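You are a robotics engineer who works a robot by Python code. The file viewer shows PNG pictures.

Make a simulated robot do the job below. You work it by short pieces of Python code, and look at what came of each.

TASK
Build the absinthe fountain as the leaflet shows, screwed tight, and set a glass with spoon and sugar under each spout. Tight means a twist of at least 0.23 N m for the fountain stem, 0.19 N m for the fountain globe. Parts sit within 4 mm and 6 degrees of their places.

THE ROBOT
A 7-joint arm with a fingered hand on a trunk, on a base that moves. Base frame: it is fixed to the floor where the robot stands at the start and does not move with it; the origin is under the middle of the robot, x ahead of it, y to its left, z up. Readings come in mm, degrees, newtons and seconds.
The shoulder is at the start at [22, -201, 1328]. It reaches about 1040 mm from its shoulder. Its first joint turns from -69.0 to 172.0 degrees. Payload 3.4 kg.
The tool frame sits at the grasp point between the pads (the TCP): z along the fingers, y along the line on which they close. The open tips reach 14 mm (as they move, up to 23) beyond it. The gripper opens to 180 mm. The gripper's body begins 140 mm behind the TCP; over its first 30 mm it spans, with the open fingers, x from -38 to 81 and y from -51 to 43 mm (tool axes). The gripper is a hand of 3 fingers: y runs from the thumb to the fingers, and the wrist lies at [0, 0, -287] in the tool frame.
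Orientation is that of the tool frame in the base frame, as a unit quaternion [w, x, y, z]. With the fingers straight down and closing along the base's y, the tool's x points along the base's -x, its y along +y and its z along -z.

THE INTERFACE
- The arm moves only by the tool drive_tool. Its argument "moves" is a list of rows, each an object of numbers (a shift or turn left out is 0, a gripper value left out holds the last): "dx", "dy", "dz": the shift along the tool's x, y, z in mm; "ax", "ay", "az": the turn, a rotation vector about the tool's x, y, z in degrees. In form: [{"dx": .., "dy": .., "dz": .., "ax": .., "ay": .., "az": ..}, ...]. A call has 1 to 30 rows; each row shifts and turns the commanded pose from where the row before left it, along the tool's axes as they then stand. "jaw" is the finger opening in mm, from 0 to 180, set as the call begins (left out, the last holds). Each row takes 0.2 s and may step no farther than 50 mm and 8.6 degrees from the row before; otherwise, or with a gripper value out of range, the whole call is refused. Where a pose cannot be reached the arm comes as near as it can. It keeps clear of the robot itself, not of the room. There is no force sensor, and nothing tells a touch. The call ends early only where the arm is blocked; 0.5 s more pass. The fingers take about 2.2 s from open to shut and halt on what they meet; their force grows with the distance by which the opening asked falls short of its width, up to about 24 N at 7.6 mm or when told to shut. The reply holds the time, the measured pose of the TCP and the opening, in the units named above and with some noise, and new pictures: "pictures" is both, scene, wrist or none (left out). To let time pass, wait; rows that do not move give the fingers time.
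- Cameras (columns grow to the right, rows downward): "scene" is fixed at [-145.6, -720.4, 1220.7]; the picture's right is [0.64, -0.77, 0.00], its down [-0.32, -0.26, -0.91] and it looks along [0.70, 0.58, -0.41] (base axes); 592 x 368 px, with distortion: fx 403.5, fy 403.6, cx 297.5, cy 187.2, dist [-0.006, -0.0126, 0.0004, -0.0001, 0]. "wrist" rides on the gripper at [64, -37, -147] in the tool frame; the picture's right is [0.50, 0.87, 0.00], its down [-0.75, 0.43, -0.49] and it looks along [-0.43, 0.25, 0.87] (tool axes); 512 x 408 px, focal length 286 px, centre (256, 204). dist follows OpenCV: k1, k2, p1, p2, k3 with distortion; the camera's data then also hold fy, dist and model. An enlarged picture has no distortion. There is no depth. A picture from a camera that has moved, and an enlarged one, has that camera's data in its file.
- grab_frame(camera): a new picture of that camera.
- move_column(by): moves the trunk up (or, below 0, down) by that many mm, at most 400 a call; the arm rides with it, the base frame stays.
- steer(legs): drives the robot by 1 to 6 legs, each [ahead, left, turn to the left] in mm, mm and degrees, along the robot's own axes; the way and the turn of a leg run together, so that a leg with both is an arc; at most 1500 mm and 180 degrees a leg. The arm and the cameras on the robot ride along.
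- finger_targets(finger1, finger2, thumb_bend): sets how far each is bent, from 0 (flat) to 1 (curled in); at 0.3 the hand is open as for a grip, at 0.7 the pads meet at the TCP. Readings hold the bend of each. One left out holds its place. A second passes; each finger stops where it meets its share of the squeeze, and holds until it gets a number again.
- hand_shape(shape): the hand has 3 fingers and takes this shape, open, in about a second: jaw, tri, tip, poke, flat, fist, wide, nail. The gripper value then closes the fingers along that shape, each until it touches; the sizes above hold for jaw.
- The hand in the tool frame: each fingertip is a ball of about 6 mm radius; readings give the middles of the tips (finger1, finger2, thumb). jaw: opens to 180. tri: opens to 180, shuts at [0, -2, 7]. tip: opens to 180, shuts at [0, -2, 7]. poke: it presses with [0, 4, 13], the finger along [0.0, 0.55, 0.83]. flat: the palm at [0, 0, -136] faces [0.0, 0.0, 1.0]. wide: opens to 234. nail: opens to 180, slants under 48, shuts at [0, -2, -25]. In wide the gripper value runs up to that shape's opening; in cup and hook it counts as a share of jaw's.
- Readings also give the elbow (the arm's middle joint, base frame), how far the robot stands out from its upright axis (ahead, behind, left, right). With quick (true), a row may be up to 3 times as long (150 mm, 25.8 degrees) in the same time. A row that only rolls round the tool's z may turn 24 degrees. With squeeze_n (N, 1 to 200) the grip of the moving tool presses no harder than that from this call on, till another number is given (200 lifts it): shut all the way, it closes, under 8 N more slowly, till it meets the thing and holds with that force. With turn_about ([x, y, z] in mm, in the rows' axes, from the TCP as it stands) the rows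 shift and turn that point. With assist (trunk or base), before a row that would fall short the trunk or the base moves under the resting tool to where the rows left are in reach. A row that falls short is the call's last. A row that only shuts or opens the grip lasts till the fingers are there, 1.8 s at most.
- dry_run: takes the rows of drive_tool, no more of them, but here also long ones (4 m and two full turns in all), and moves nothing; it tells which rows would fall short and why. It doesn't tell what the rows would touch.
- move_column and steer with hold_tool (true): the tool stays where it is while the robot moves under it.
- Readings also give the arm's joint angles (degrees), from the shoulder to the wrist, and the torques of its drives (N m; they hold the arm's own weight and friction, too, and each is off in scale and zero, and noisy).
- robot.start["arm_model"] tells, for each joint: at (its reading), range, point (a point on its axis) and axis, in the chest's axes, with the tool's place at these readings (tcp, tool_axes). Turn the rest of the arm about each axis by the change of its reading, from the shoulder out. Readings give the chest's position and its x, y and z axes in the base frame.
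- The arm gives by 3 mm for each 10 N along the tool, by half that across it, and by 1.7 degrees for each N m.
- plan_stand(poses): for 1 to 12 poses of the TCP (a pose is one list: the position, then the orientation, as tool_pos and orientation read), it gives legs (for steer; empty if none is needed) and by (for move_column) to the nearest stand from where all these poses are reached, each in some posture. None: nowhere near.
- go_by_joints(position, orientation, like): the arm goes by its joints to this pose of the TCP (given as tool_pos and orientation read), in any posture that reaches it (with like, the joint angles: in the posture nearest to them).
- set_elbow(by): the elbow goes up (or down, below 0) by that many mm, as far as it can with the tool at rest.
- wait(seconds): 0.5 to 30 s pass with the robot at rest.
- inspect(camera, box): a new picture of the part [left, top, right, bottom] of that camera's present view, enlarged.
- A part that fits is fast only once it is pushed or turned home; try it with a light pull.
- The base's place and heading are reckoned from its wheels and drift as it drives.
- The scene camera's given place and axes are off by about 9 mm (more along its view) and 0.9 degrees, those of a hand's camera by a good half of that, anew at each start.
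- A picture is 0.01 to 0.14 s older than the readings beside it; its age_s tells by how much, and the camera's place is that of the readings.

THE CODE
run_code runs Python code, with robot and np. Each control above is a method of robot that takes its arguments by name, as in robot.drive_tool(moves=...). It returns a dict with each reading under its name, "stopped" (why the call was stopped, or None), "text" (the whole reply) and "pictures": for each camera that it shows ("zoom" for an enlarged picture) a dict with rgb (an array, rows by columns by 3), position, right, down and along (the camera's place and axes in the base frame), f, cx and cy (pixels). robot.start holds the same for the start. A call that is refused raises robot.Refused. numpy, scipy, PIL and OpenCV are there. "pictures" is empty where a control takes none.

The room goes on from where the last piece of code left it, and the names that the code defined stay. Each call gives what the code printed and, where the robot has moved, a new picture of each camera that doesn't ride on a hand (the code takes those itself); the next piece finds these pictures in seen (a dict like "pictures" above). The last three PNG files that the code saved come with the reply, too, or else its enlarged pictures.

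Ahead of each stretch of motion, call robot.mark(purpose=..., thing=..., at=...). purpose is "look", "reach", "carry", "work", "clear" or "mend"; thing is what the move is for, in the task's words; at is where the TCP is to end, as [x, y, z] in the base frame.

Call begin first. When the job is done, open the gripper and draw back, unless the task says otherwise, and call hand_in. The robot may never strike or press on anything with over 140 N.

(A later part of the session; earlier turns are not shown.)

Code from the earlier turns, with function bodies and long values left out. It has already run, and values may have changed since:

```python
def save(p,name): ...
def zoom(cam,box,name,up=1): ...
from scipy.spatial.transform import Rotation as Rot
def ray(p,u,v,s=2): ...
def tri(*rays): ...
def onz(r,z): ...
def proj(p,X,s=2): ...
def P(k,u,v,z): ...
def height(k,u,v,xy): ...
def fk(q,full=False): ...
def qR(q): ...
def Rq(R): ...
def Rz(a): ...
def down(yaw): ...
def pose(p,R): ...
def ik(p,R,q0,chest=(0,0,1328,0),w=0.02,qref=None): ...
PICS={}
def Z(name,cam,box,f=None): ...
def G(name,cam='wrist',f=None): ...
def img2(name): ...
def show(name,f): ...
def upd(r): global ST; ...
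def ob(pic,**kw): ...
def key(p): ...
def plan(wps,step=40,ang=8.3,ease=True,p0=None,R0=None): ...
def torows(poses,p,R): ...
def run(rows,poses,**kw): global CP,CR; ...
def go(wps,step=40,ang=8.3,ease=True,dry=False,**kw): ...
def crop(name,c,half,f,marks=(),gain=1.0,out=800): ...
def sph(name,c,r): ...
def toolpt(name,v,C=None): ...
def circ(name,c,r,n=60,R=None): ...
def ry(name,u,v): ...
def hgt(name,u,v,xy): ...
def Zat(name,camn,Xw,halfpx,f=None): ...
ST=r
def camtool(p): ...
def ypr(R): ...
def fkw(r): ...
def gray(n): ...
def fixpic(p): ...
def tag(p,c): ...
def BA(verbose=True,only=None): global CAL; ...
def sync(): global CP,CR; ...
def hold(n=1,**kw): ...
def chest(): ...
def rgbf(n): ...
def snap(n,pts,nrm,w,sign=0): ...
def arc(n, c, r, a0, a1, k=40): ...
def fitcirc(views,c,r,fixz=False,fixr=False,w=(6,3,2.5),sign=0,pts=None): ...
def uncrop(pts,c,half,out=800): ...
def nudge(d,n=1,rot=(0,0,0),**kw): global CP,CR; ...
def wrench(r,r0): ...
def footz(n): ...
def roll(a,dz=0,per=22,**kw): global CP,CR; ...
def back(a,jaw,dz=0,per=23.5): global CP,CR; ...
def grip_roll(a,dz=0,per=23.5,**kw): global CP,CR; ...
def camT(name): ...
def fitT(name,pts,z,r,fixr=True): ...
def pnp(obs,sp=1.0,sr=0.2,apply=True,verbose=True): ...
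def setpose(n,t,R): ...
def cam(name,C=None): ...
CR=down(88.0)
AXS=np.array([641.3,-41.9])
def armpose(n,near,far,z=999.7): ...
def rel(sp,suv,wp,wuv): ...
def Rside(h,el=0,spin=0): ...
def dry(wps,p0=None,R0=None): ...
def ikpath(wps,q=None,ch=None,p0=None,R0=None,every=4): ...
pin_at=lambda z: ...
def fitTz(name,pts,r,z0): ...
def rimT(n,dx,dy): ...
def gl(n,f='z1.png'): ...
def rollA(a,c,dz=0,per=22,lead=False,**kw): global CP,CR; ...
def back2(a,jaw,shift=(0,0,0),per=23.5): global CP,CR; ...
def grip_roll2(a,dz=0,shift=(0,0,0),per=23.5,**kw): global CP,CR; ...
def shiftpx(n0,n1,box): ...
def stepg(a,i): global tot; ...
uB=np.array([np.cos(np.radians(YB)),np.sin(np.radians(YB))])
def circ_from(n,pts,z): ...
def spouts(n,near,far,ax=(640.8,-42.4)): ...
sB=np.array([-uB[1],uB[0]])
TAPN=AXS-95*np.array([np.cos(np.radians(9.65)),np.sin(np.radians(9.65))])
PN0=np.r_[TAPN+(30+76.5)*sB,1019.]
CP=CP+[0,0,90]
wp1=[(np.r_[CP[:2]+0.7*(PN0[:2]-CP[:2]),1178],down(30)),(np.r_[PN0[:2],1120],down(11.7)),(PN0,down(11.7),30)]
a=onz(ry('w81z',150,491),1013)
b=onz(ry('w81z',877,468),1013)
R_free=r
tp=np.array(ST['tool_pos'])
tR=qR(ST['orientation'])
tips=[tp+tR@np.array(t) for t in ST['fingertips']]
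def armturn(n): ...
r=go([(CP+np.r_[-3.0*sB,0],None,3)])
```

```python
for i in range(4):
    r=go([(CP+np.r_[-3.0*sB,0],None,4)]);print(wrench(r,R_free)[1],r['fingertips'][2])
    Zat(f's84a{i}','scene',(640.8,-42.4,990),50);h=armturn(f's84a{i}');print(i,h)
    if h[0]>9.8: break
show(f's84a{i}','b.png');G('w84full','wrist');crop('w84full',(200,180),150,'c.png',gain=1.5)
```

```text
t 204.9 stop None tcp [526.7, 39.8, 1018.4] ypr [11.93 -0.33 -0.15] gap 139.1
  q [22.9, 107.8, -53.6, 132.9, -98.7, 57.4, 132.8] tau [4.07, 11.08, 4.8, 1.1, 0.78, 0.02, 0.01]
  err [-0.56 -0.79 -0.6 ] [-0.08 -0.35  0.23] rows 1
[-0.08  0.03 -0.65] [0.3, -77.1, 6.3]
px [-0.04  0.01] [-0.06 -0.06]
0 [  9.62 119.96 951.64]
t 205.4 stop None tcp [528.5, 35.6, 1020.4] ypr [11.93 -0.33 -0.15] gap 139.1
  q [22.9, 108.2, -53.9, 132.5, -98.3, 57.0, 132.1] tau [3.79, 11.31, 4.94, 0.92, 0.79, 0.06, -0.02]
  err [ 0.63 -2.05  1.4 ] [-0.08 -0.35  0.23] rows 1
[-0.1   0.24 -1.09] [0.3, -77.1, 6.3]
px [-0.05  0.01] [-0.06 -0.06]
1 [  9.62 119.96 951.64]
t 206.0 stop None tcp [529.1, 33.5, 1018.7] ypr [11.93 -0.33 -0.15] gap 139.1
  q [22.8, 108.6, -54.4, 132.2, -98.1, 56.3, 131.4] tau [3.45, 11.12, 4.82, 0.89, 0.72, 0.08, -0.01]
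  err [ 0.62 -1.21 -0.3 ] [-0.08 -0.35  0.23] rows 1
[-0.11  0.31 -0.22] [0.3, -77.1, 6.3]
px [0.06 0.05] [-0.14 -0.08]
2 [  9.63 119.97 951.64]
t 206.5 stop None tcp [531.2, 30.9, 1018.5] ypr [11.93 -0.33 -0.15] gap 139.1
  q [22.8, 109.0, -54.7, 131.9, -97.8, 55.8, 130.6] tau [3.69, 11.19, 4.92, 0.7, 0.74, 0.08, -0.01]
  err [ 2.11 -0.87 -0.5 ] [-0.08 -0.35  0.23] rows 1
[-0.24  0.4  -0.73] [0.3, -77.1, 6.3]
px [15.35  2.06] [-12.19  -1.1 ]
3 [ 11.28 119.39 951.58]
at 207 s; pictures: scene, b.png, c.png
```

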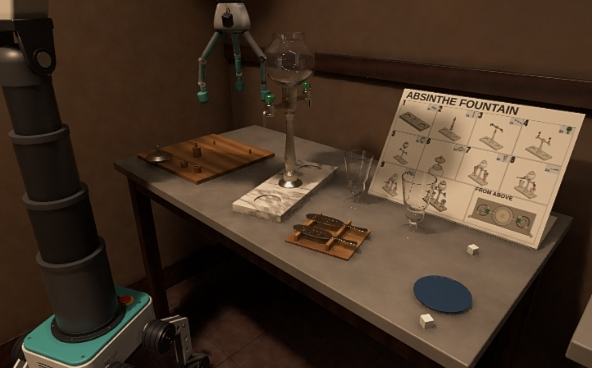

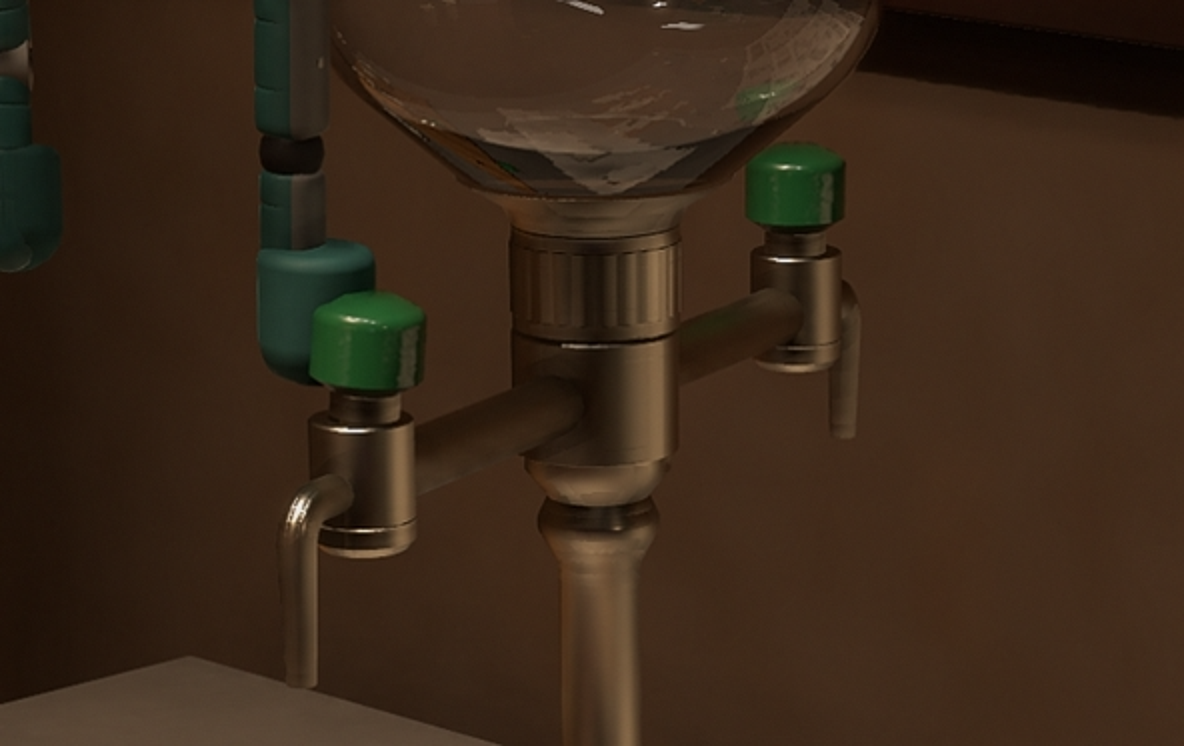

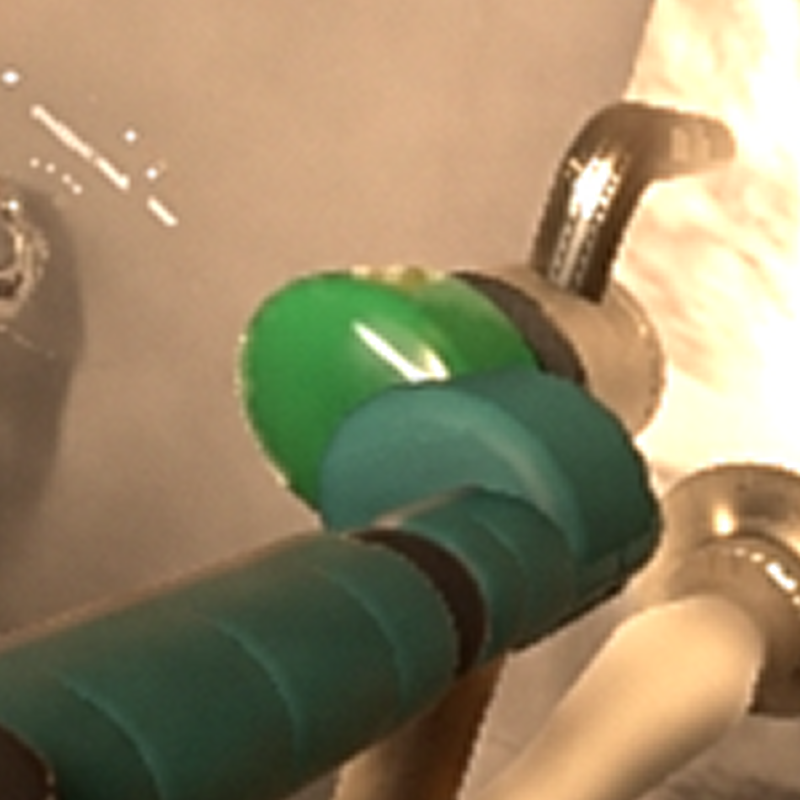

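```python
for n in ['w70full','w71full','w72full','w73full','w77full']:
    print(n,ypr(PICS[n]['tR']).round(0),rimT(n,*{'w70full':(0,0),'w71full':(4,3),'w72full':(4,3),'w73full':(3,4),'w77full':(3,7)}[n]))
robot.mark(purpose='reach',thing='fountain lid',at=[531.7,423.7,802])
YL=45
wp=[(CP+np.r_[25*sB,0],None,25),(np.array([528,150,1000.]),down(22)),(np.array([531.7,380,900.]),down(YL)),(np.array([531.7,423.7,842.]),down(YL),30)]
r=go(wp,jaw=44);R_free=r
G('w85full','wrist','a.png');Zat('s85a','scene',(640.8,-42.4,990),50,'b.png');print(armturn('s85a'))
Zat('s85l','scene',(531.7,423.7,810),49,'c.png')
```

```text
w70full [-77.  -0.   0.] (array([ 16.75, -12.93, -97.13]), np.float64(0.22515220037287456))
w71full [-46.   0.   0.] (array([ 16.75, -11.93, -99.17]), np.float64(0.6947180001360028))
w72full [-46.   0.  -0.] (array([ 17.42, -11.58, -99.65]), np.float64(0.18184338792236207))
w73full [-46.   0.   0.] (array([ 16.64, -12.31, -99.13]), np.float64(0.40857605325039115))
w77full [72.  0.  0.] (array([ 16.59, -11.26, -98.41]), np.float64(0.4825274371514789))
t 209.8 stop None tcp [533.2, 423.4, 840.7] ypr [45.03  0.    0.  ] gap 44.7
  q [35.9, 28.8, -65.2, 102.1, -136.1, 92.7, 127.0] tau [12.75, 0.38, 5.13, 6.17, 0.75, 0.06, 0.14]
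  err [ 1.5 -0.3 -1.3] [0.   0.   0.03] rows 14
px [16.34  2.14] [-13.14  -1.19]
[ 11.4  119.36 951.59]
at 210 s; pictures: scene, a.png, b.png, c.png
```

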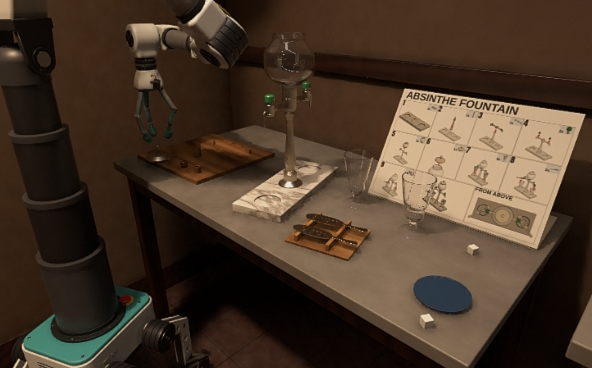

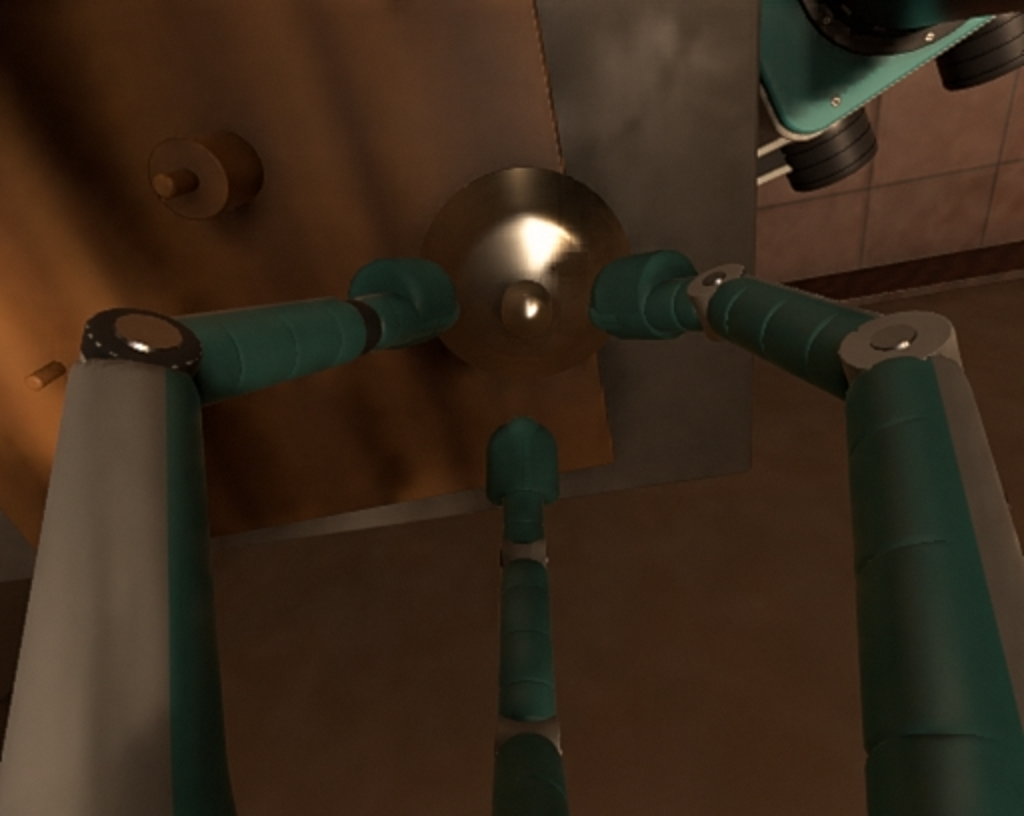

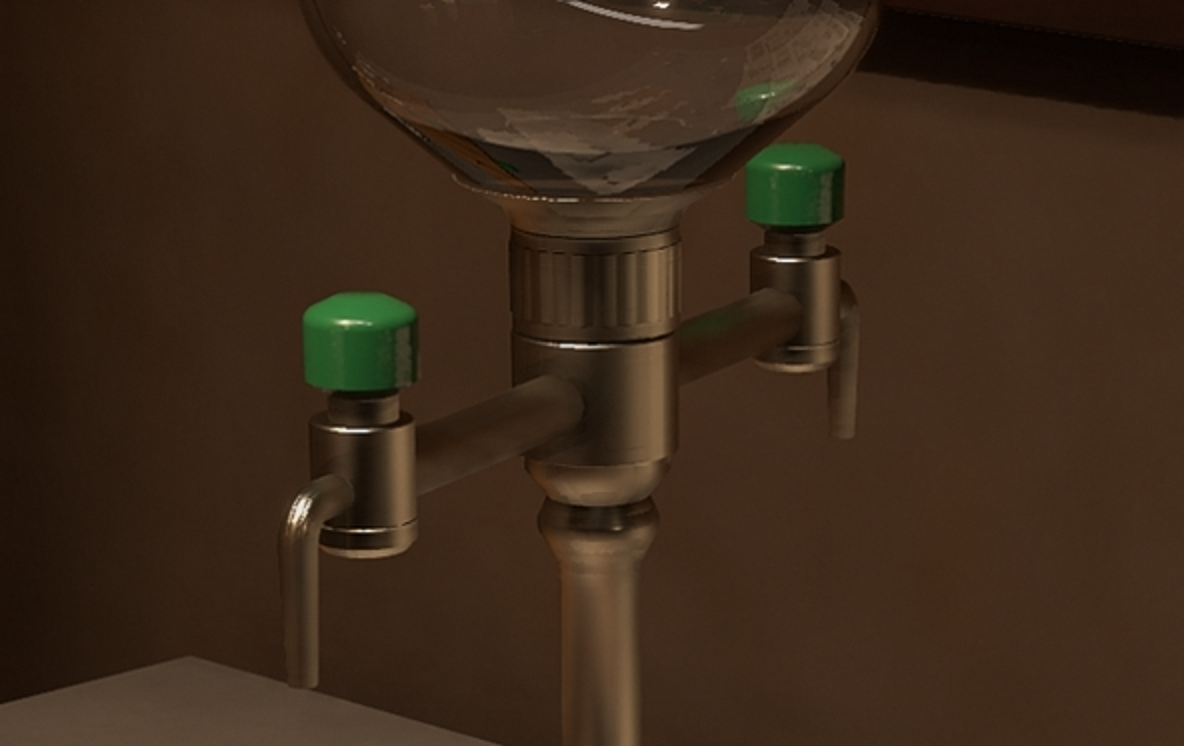

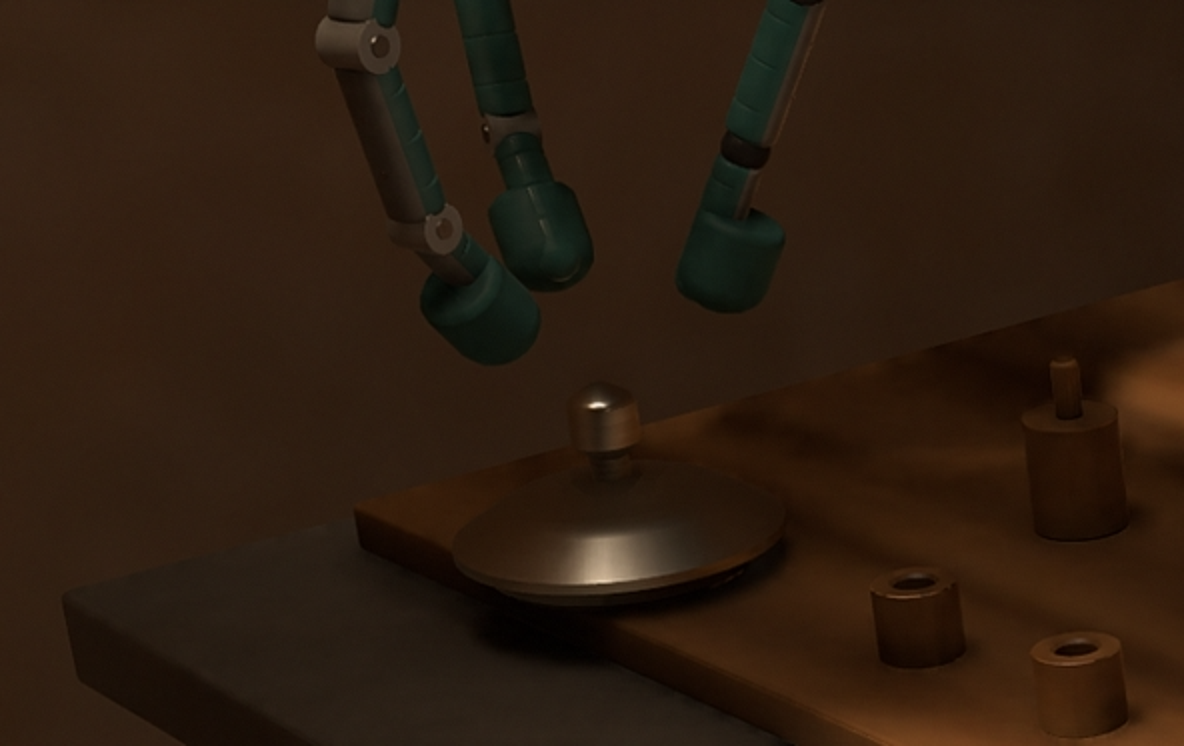

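```python
print(ST['elbow'],ST['chest position'])
Z('w85l','wrist',(198,75,328,179),'a.png')
```

```text
[522.8, 69.7, 1135.2] [179.6, 321.1, 1413.9]
at 210 s; pictures: a.png
```

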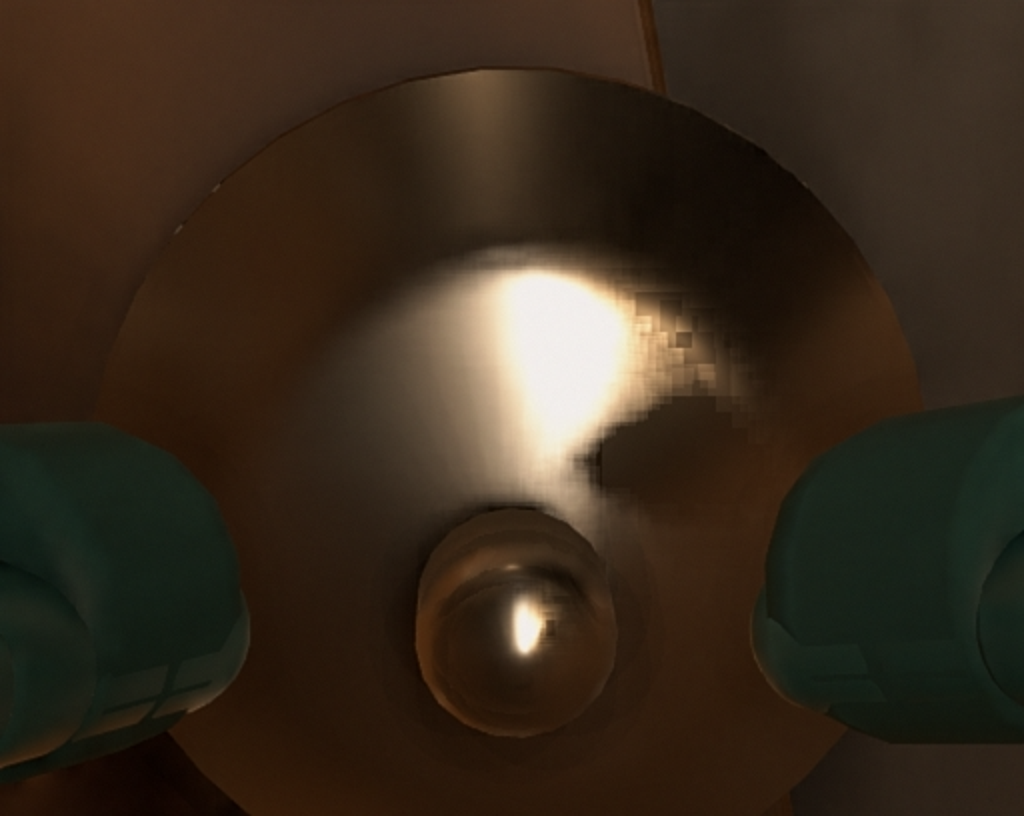

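```python
e=np.array([(110,365),(150,270),(218,187),(340,105),(500,67),(665,97),(805,183),(880,283),(917,385),(838,738),(170,738),(240,810)])
print(fitTz('w85l',e,43.0,75), fitT('w85l',e,76,43.0))
kk=ray(camT('w85l'),517,622);print(onz(kk,46))
def armpts(q,ch=None):
    ch=ch or chest();t,R,pts,axs=fk(np.array(q,float),True)
    Rc=np.array(ST['chest axes']).T if ch==chest() else Rz(ch[3])
    return np.array([Rc@p+ch[:3] for p in pts])
P=armpts(ST['joint angles']);print(P.round(0))
S,E,W=P[1],P[3],P[5]
ax=(W-S)/np.linalg.norm(W-S)
for a in range(-90,91,15):
    Ee=S+Rot.from_rotvec(ax*np.radians(a)).apply(E-S);print(a,Ee.round(0),round(np.linalg.norm(Ee-np.r_[AXS,1090])),round(np.linalg.norm(Ee-np.r_[AXS,1130])))
print(robot.dry_run(moves=[dict(dz=40)]))
```

```text
(array([ 1.78,  1.29, 75.71]), np.float64(0.18203949391873478)) (array([ 1.74,  1.32, 43.  ]), np.float64(0.17673328052333914))
[ 1.8   1.43 46.  ]
[[ 238.  218. 1415.]
 [ 264.  147. 1415.]
 [ 339.  116. 1333.]
 [ 523.   72. 1139.]
 [ 561.  183. 1120.]
 [ 529.  431. 1129.]
 [ 529.  431. 1074.]]
-90 [ 615.  303. 1453.] 502 474
-75 [ 638.  244. 1415.] 433 404
-60 [ 645.  189. 1367.] 360 330
-45 [ 636.  141. 1311.] 287 257
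-30 [ 611.  104. 1252.] 220 192
-15 [ 573.   81. 1193.] 174 154
0 [ 523.   72. 1139.] 172 165
15 [ 465.   80. 1093.] 214 217
30 [ 404.  102. 1058.] 279 287
45 [ 343.  138. 1037.] 353 361
60 [ 286.  186. 1031.] 426 433
75 [ 238.  241. 1041.] 495 501
90 [ 201.  300. 1066.] 558 561
{'stopped': None, 'text': 'every row is in reach\nfingertips at the last pose, as now bent (base frame): [[506.0, 415.0, 794.0], [540.0, 449.0, 794.0], [553.0, 402.0, 794.0]]', 'every row is in reach': '', 'fingertips at the last pose, as now bent (base frame)': [[506.0, 415.0, 794.0], [540.0, 449.0, 794.0], [553.0, 402.0, 794.0]], 'pictures': {}}
at 210 s; pictures: scene
```

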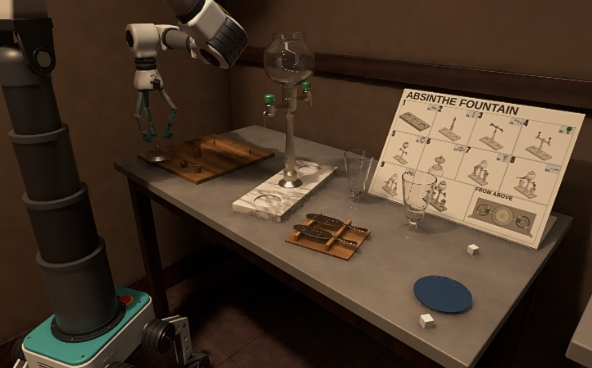

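```python
print('replay of the way in');ikpath(wp,q=np.array([22.8,109.0,-54.7,131.9,-97.8,55.8,130.6]),p0=np.array([529.1,31.8,1019]),R0=down(11.7),every=2)
print('down');PL=CP+CR@np.array([1.8,1.4,39]);q=ikpath([(PL,None)],every=1)
wpb=[(PL+[0,0,60],None,25),(np.array([535,400,1050.]),down(YL)),(np.array([565,220,1215.]),down(55)),(np.r_[AXS+[-12,40],1232],down(65)),(np.r_[AXS,1222],down(68),25)]
print('back');ikpath(wpb,q=q,p0=PL,every=1)
```

```text
replay of the way in
   0 [ 526.   42. 1019.] [ 22. 108. -55. 131. -98.  56. 131.] elbow [ 376. -210. 1509.] e 0.0
   2 [ 526.  106. 1011.] [  24.   94.  -49.  134. -105.   70.  137.] elbow [ 414. -208. 1427.] e 0.0
   4 [529. 181. 991.] [  30.   75.  -50.  133. -112.   85.  139.] elbow [ 465. -168. 1320.] e 0.0
   6 [530. 257. 965.] [  34.   58.  -54.  128. -119.   94.  138.] elbow [ 505.  -99. 1243.] e 0.0
   8 [531. 328. 934.] [  37.   46.  -60.  120. -125.   97.  135.] elbow [ 529.  -29. 1197.] e 0.0
   10 [532. 382. 898.] [  39.   37.  -64.  112. -129.   95.  129.] elbow [ 536.   24. 1172.] e 0.0
   12 [532. 417. 854.] [  37.   31.  -66.  104. -134.   92.  128.] elbow [ 530.   59. 1151.] e 0.0
   13 [532. 424. 842.] [  37.   30.  -67.  102. -135.   91.  127.] elbow [ 528.   66. 1147.] e 0.0
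down
   0 [529. 423. 803.] [  33.   29.  -66.   98. -138.   87.  125.] elbow [ 511.   67. 1131.] e 0.0
back
   0 [529. 423. 813.] [  34.   29.  -66.   99. -137.   89.  125.] elbow [ 514.   66. 1133.] e 0.0
   1 [529. 423. 837.] [  35.   29.  -65.  102. -136.   91.  126.] elbow [ 520.   65. 1139.] e 0.0
   2 [529. 423. 865.] [  37.   30.  -64.  105. -134.   95.  128.] elbow [ 527.   65. 1146.] e 0.0
   3 [530. 422. 900.] [  39.   30.  -63.  109. -132.   99.  129.] elbow [ 537.   65. 1156.] e 0.0
   4 [531. 418. 942.] [  41.   31.  -61.  112. -128.  103.  131.] elbow [ 548.   66. 1168.] e 0.0
   5 [532. 412. 985.] [  44.   31.  -58.  116. -124.  108.  133.] elbow [ 560.   67. 1181.] e 0.0
   6 [ 534.  405. 1026.] [  47.   31.  -56.  118. -120.  112.  135.] elbow [ 571.   70. 1196.] e 0.0
   7 [ 536.  397. 1060.] [  50.   32.  -55.  120. -115.  114.  136.] elbow [ 584.   68. 1215.] e 0.0
   8 [ 538.  380. 1094.] [  55.   35.  -55.  122. -108.  114.  137.] elbow [ 597.   55. 1246.] e 0.0
   9 [ 542.  354. 1128.] [  60.   40.  -55.  124. -102.  114.  136.] elbow [ 604.   31. 1276.] e 0.0
   10 [ 547.  323. 1159.] [ 63.  45. -53. 126. -96. 114. 133.] elbow [ 603.   -0. 1305.] e 0.0
   11 [ 553.  287. 1186.] [ 66.  51. -51. 127. -90. 114. 129.] elbow [ 592.  -37. 1329.] e 0.0
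   12 [ 559.  251. 1206.] [ 66.  58. -48. 128. -87. 114. 123.] elbow [ 572.  -74. 1347.] e 0.0
   13 [ 566.  217. 1215.] [ 65.  65. -45. 128. -85. 113. 115.] elbow [ 546. -110. 1360.] e 0.0
   14 [ 574.  181. 1220.] [ 63.  72. -43. 127. -83. 111. 106.] elbow [ 512. -146. 1377.] e 0.0
   15 [ 586.  140. 1224.] [ 61.  81. -42. 126. -82. 108.  96.] elbow [ 470. -179. 1400.] e 0.0
   16 [ 598.   98. 1228.] [ 60.  89. -43. 123. -81. 104.  84.] elbow [ 428. -202. 1426.] e 0.0
   17 [ 611.   58. 1230.] [ 59.  96. -46. 119. -80. 101.  74.] elbow [ 392. -216. 1447.] e 0.0
   18 [ 622.   21. 1232.] [ 60. 100. -48. 116. -80.  99.  64.] elbow [ 368. -222. 1460.] e 0.0
   19 [ 631.   -8. 1232.] [ 60. 103. -50. 112. -79.  97.  57.] elbow [ 352. -225. 1469.] e 0.0
   20 [ 638.  -32. 1226.] [ 60. 105. -52. 109. -80.  95.  51.] elbow [ 342. -227. 1474.] e 0.0
   21 [ 641.  -42. 1222.] [ 59. 106. -53. 108. -80.  95.  48.] elbow [ 338. -227. 1475.] e 0.0
at 210 s; pictures: none, as the robot has not moved
```

```python
Z('s86e','scene',(110,0,330,137))
cm=cam('s86e')
crop('s86e',(592,370),592,'a.png',gain=2.0,marks=[proj(cm,p) for p in P]+[sph('s86e',P[3],65),sph('s86e',P[4],45),sph('s86e',P[5],50),sph('s86e',np.r_[AXS,1087],61)],out=1184)
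Zat('s86b','scene',(641,-42,765),70);print(shiftpx('s74b','s86b',(100,380,560,700)))
```

```text
(array([-0.43, -0.39], dtype=float32), 0.835)
at 210 s; pictures: a.png
```

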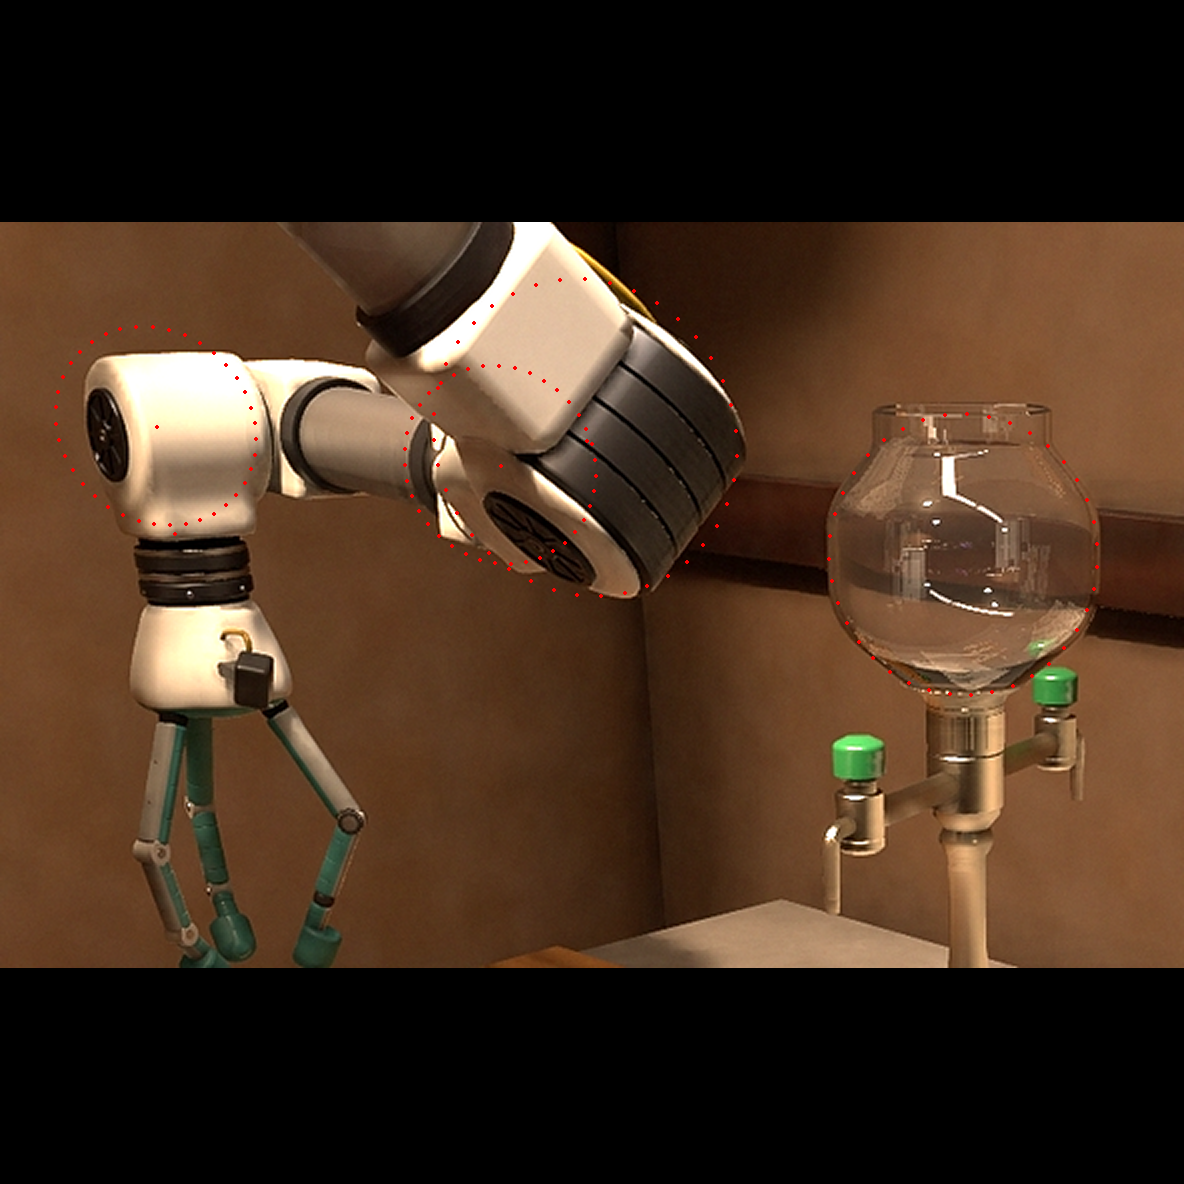

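```python
PL=CP+CR@np.array([1.8,1.4,40.0])
r=go([(PL,None,20)])
Zat('s87l','scene',(531.7,423.7,800),49)
r=hold(1,jaw=0,squeeze_n=10)
G('w87full','wrist');Z('w87l','wrist',(178,80,348,215),'a.png');Zat('s88l','scene',(531.7,423.7,800),49)
crop('s87l',(605,380),200,'b.png',gain=2.5);crop('s88l',(605,380),200,'c.png',gain=2.5)
print(ST['elbow'])
```

```text
t 211.3 stop None tcp [529.4, 423.5, 801.3] ypr [45.03 -0.11 -0.04] gap 44.7
  q [33.6, 28.3, -66.4, 98.1, -138.6, 88.1, 125.4] tau [12.15, 0.95, 5.16, 6.08, 0.93, 0.03, 0.0]
  err [-0.04  0.08 -0.7 ] [ 0.04 -0.11  0.03] rows 4
t 213.4 stop None tcp [529.8, 423.9, 801.3] ypr [45.03 -0.11 -0.04] gap 15.6
  q [33.7, 28.2, -66.3, 98.0, -138.6, 88.1, 125.4] tau [12.54, 0.61, 5.1, 6.67, 0.97, 0.15, 0.08]
  tips [[10.3, 6.4, 7.0], [-12.1, 7.1, 8.4], [0.2, -11.7, 6.7]]
[512.5, 70.6, 1128.7]
at 213 s; pictures: scene, a.png, b.png, c.png
```

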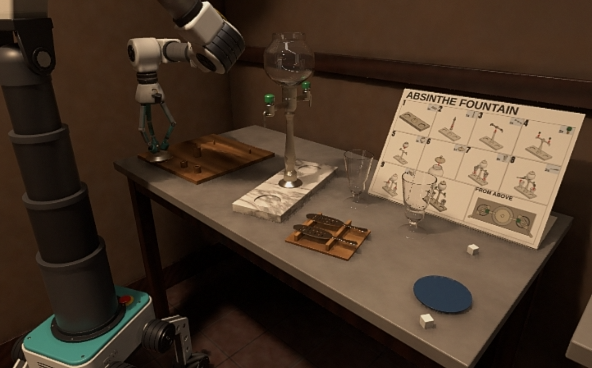

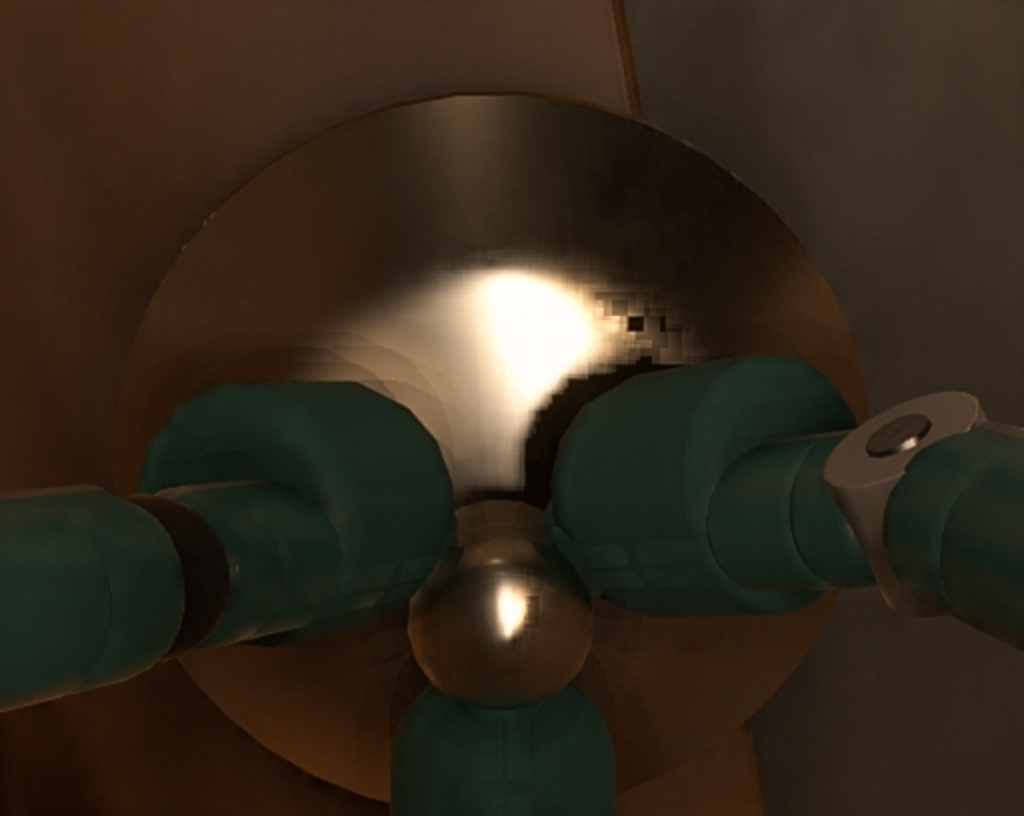

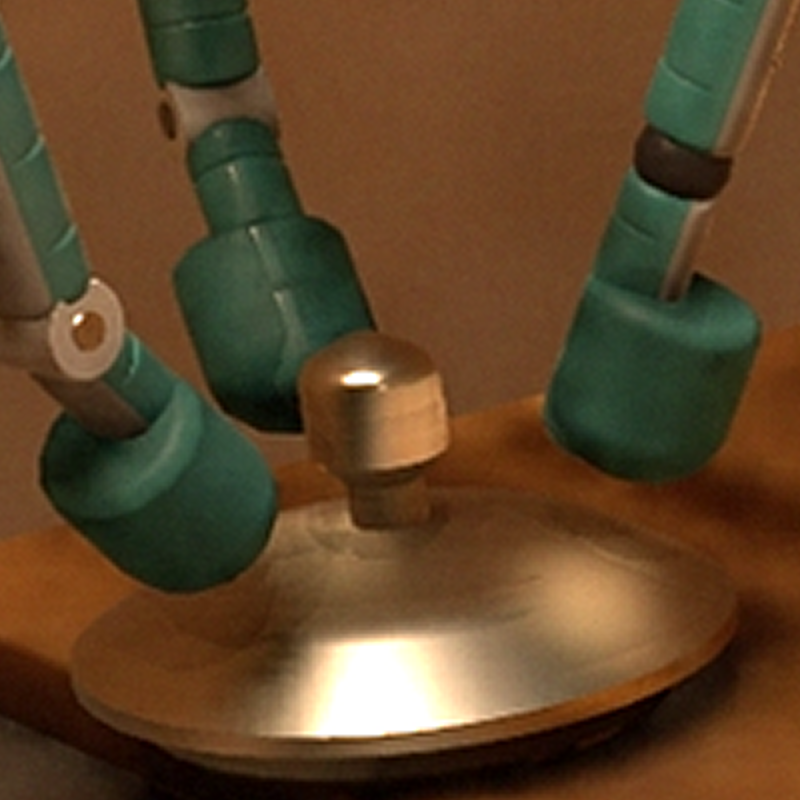

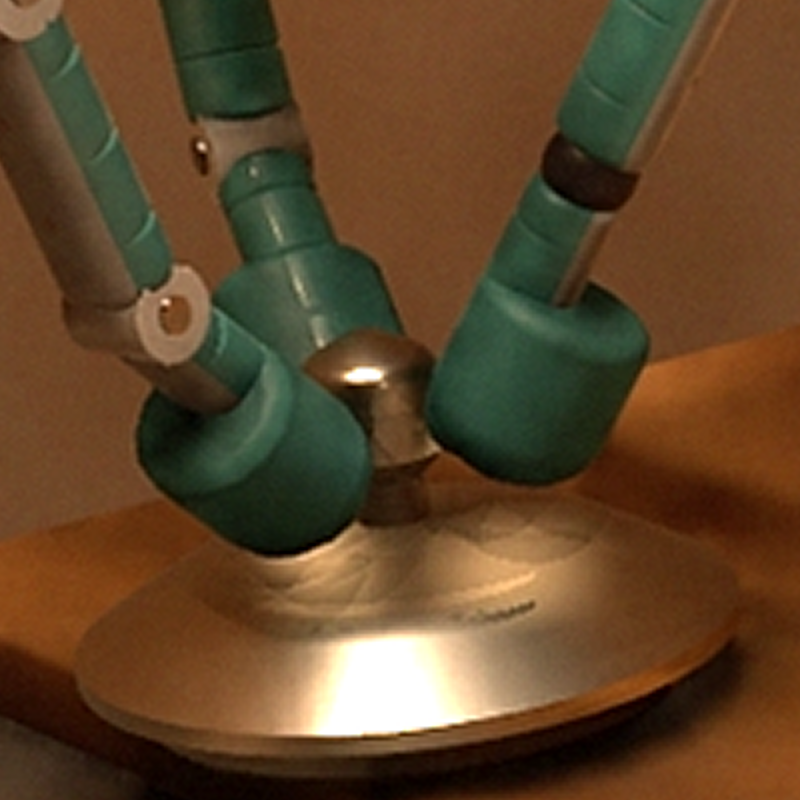

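```python
def segd(a,b,Q):
    a=np.array(a,float);b=np.array(b,float);d=b-a;t=np.clip(((Q-a)@d)/max(d@d,1e-9),0,1);return np.linalg.norm(Q-(a+t[:,None]*d),axis=1)
def ring(c,r,n=24): return np.array([[c[0]+r*np.cos(t),c[1]+r*np.sin(t),c[2]] for t in np.linspace(0,2*np.pi,n,endpoint=False)])
def revolve(xy,prof,dz=6,n=24):
    zs=np.arange(prof[0][0],prof[-1][0]+.01,dz);zs=np.r_[zs,prof[-1][0]];rs=np.interp(zs,[p[0] for p in prof],[p[1] for p in prof])
    return np.vstack([ring((xy[0],xy[1],z),r,n) for z,r in zip(zs,rs)])
def tube(a,b,r,step=5):
    a=np.array(a,float);b=np.array(b,float);d=(b-a)/np.linalg.norm(b-a);u=np.cross(d,[.3,.5,.8]);u/=np.linalg.norm(u);v=np.cross(d,u)
    return np.array([a+(b-a)*s+r*(np.cos(t)*u+np.sin(t)*v) for s in np.linspace(0,1,max(2,int(np.linalg.norm(b-a)/step))) for t in np.linspace(0,2*np.pi,10,endpoint=False)])
ENV={}
ENV['globe']=revolve(AXS,[(1000,18.5),(1022,19),(1031,30),(1050,48),(1070,58.5),(1087,61.3),(1110,57),(1135,41),(1150,40)])
ENV['stem']=revolve(AXS,[(762,33),(775,18),(795,18),(805,12),(835,15),(950,8),(960,13),(972,18),(1000,18)],n=16)
for nm,sg in(('N',-1),('F',1)):
    f=lambda a,z:np.r_[AXS+sg*a*uB,z]
    ENV['arm'+nm]=np.vstack([tube(f(18,986),f(95,986),8),revolve(f(95,0),[(970,10.5),(999,10.5),(1005,11.5),(1020,11.5),(1024,5)],4,12),tube(f(105,987),f(119,983),3.5),tube(f(119.3,985),f(119.3,951.5),3.5,3)])
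def armclear(q,env,ch=None):
    P=armpts(q,ch);caps={'upper':(P[1],P[3],60),'elbow':(P[3],P[3],68),'fore1':(P[3],P[4],48),'fore2':(P[4],P[5],42),'wrist':(P[5],P[6],52)}
    best=(1e9,'','')
    for k,Q in env.items():
        for c,(a,b,r) in caps.items():
            d=segd(a,b,Q).min()-r
            if d<best[0]: best=(round(d),c,k)
    return best,P
def simpath(wps,env,q=None,ch=None,p0=None,R0=None,every=1,**kw):
    q=np.array(ST['joint angles']) if q is None else q;chh=ch or chest();rows,poses=plan(wps,p0=p0,R0=R0,**kw);mn=(1e9,)
    for i,(p,R) in enumerate(poses):
        q,e=ik(p,R,q,chh,w=0.05);c,P=armclear(q,env,ch)
        if c[0]<mn[0]: mn=c+(i,)
        if every and(i%every==0 or i==len(poses)-1 or e>2): print('  ',i,p.round(0),q.round(0),'elbow',P[3].round(0),'e',round(e,1),c)
    print('  min',mn);return q
PG=np.r_[AXS+[-1.0,0.3],1222]
for nm,w in (('A',[(PL+[0,0,50],None,25),(np.array([530,415,1040.]),down(YL)),(np.array([560,250,1180.]),down(55)),(np.r_[AXS+[-22,70],1228],down(65)),(PG,down(68),25)]),
             ('B',[(PL+[0,0,50],None,25),(np.array([495,440,1020.]),down(YL)),(np.array([530,270,1170.]),down(55)),(np.r_[AXS+[-28,70],1228],down(65)),(PG,down(68),25)])):
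    print(nm);simpath(w,ENV,every=2);go(w,dry=True);globals()['w'+nm]=w
```

```text
A
   0 [529. 423. 813.] [  34.   29.  -66.   99. -138.   89.  125.] elbow [ 513.   69. 1131.] e 0.0 (46, 'elbow', 'globe')
   2 [529. 423. 868.] [  37.   30.  -64.  105. -134.   95.  128.] elbow [ 528.   67. 1145.] e 0.0 (39, 'elbow', 'globe')
   4 [530. 421. 951.] [  42.   30.  -60.  113. -128.  104.  132.] elbow [ 550.   72. 1167.] e 0.0 (38, 'elbow', 'globe')
   6 [ 530.  416. 1033.] [  47.   29.  -56.  118. -120.  113.  136.] elbow [ 574.   86. 1193.] e 0.0 (45, 'elbow', 'globe')
   8 [ 535.  384. 1095.] [  56.   35.  -56.  122. -108.  114.  137.] elbow [ 600.   63. 1245.] e 0.0 (52, 'elbow', 'globe')
   10 [ 548.  313. 1149.] [ 60.  47. -52. 127. -97. 114. 130.] elbow [ 595.   -9. 1294.] e 0.0 (77, 'elbow', 'globe')
   12 [ 562.  239. 1184.] [ 60.  60. -45. 129. -90. 113. 118.] elbow [ 559.  -87. 1329.] e 0.0 (119, 'elbow', 'globe')
   14 [ 582.  161. 1207.] [ 56.  76. -39. 127. -85. 109.  99.] elbow [ 492. -162. 1376.] e 0.0 (204, 'elbow', 'globe')
   16 [ 604.   81. 1223.] [ 54.  93. -40. 122. -81. 101.  78.] elbow [ 412. -208. 1436.] e 0.0 (265, 'wrist', 'globe')
   18 [ 623.   16. 1228.] [ 55. 102. -45. 115. -79.  96.  61.] elbow [ 364. -222. 1469.] e 0.0 (257, 'wrist', 'globe')
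   20 [ 637.  -32. 1224.] [ 55. 106. -49. 110. -79.  93.  50.] elbow [ 341. -225. 1482.] e 0.0 (253, 'wrist', 'globe')
   21 [ 640.  -42. 1222.] [ 55. 107. -50. 109. -79.  93.  48.] elbow [ 338. -225. 1484.] e 0.0 (252, 'wrist', 'globe')
  min (37, 'elbow', 'globe', 3)
22 every row is in reach
fingertips at the last pose, as now bent (base frame): [[632.0, -50.0, 1215.0], [639.0, -29.0, 1215.0], [652.0, -47.0, 1216.0]]
B
   0 [529. 423. 813.] [  34.   29.  -66.   99. -138.   89.  125.] elbow [ 513.   69. 1131.] e 0.0 (46, 'elbow', 'globe')
   2 [528. 424. 867.] [  37.   30.  -64.  105. -134.   95.  128.] elbow [ 527.   68. 1144.] e 0.0 (39, 'elbow', 'globe')
   4 [509. 433. 946.] [  41.   28.  -62.  113. -129.  105.  134.] elbow [ 546.   87. 1158.] e 0.0 (47, 'elbow', 'globe')
   6 [ 495.  440. 1022.] [  47.   24.  -59.  118. -122.  114.  141.] elbow [ 568.  116. 1179.] e 0.0 (69, 'elbow', 'globe')
   8 [ 501.  406. 1084.] [  56.   30.  -60.  123. -110.  114.  143.] elbow [ 601.   93. 1235.] e 0.0 (63, 'elbow', 'globe')
   10 [ 515.  335. 1137.] [ 61.  42. -55. 129. -98. 114. 137.] elbow [ 604.   21. 1282.] e 0.0 (68, 'elbow', 'globe')
   12 [ 532.  262. 1173.] [ 60.  55. -47. 133. -90. 113. 126.] elbow [ 574.  -61. 1317.] e 0.0 (102, 'elbow', 'globe')
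   14 [ 555.  189. 1198.] [ 58.  72. -41. 131. -85. 110. 108.] elbow [ 513. -142. 1360.] e 0.0 (176, 'elbow', 'globe')
   16 [ 583.  110. 1218.] [ 55.  89. -40. 126. -81. 102.  87.] elbow [ 431. -200. 1422.] e 0.0 (271, 'wrist', 'globe')
   18 [ 609.   41. 1228.] [ 55. 100. -44. 119. -79.  97.  68.] elbow [ 373. -220. 1462.] e 0.0 (260, 'wrist', 'globe')
   20 [ 628.  -11. 1227.] [ 56. 105. -48. 113. -78.  95.  55.] elbow [ 347. -224. 1478.] e 0.0 (255, 'wrist', 'globe')
   22 [ 640.  -42. 1222.] [ 56. 107. -50. 109. -79.  93.  48.] elbow [ 338. -225. 1483.] e 0.0 (252, 'wrist', 'globe')
  min (39, 'elbow', 'globe', 2)
23 every row is in reach
fingertips at the last pose, as now bent (base frame): [[632.0, -50.0, 1214.0], [639.0, -29.0, 1214.0], [652.0, -47.0, 1215.0]]
at 213 s; pictures: scene
```

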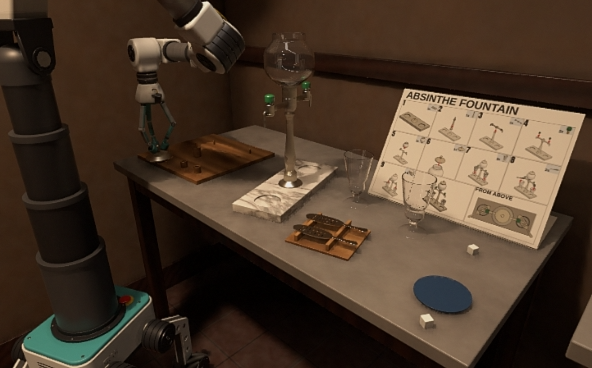

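```python
robot.mark(purpose='carry',thing='fountain lid',at=[640.5,-41.7,1189])
r=go(wB);print(r['fingertips'],r['elbow'])
G('w89full','wrist','a.png');Z('w89l','wrist',(178,80,348,215),'b.png')
Zat('s89l','scene',(641,-42,1175),49);crop('s89l',proj(cam('s89l'),np.array([641,-42,1175.])),260,'c.png',gain=2.2)
```

```text
t 218.7 stop None tcp [643.4, -44.3, 1220.0] ypr [68.08 -0.06 -0.32] gap 15.5
  q [76.6, 102.7, -64.0, 109.7, -83.4, 100.9, 50.6] tau [4.3, 3.02, 7.31, -0.75, 0.78, 0.24, 0.17]
  err [ 3.1 -2.7 -2. ] [-0.06 -0.32  0.08] rows 23
[[8.8, 6.1, 6.9], [-11.0, 8.0, 7.2], [0.2, -11.7, 6.7]] [353.0, -232.8, 1439.5]
at 219 s; pictures: scene, a.png, b.png, c.png
```

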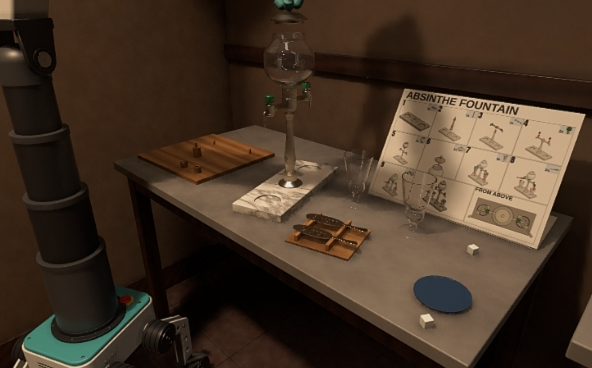

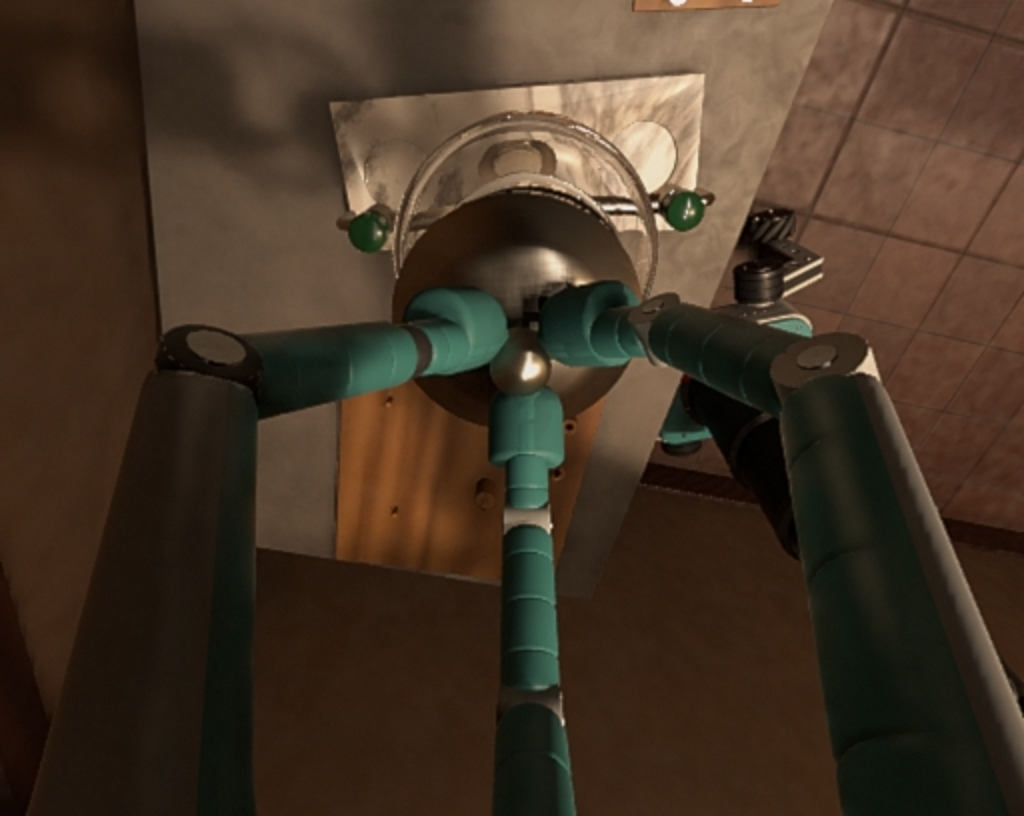

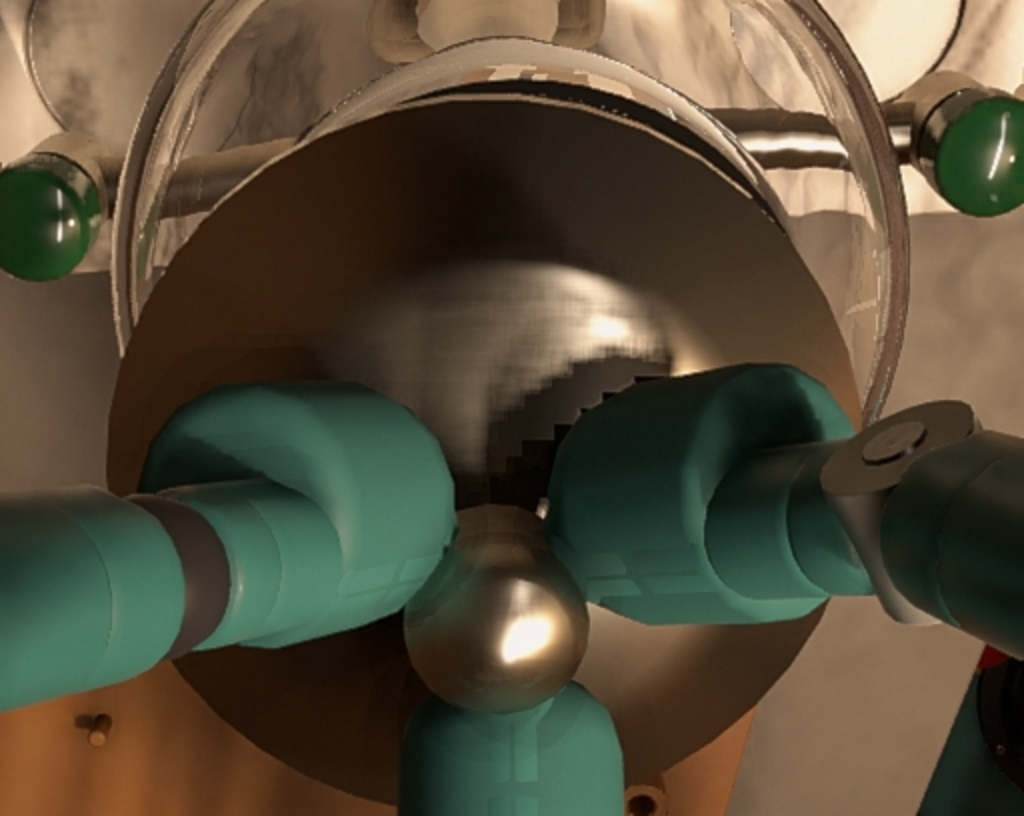

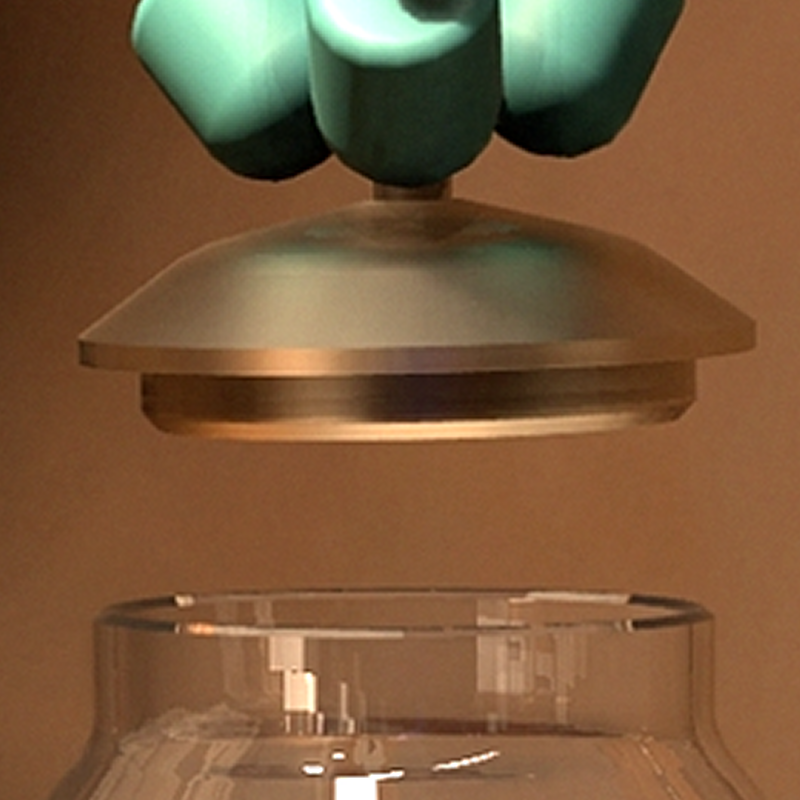

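```python
e=np.array([(108,460),(122,358),(175,260),(297,148),(400,110),(500,99),(620,122),(720,178),(790,243),(850,380),(815,630),(740,725),(630,790),(395,803),(260,750),(178,668)])
lt=fitTz('w89l',e,43.0,36);print('lid in tool',lt)
G('w89full','wrist');Z('w89z','wrist',(150,25,380,145),'a.png')
```

```text
lid in tool (array([-2.29, -0.51, 37.13]), np.float64(0.24099461635453537))
at 219 s; pictures: a.png
```

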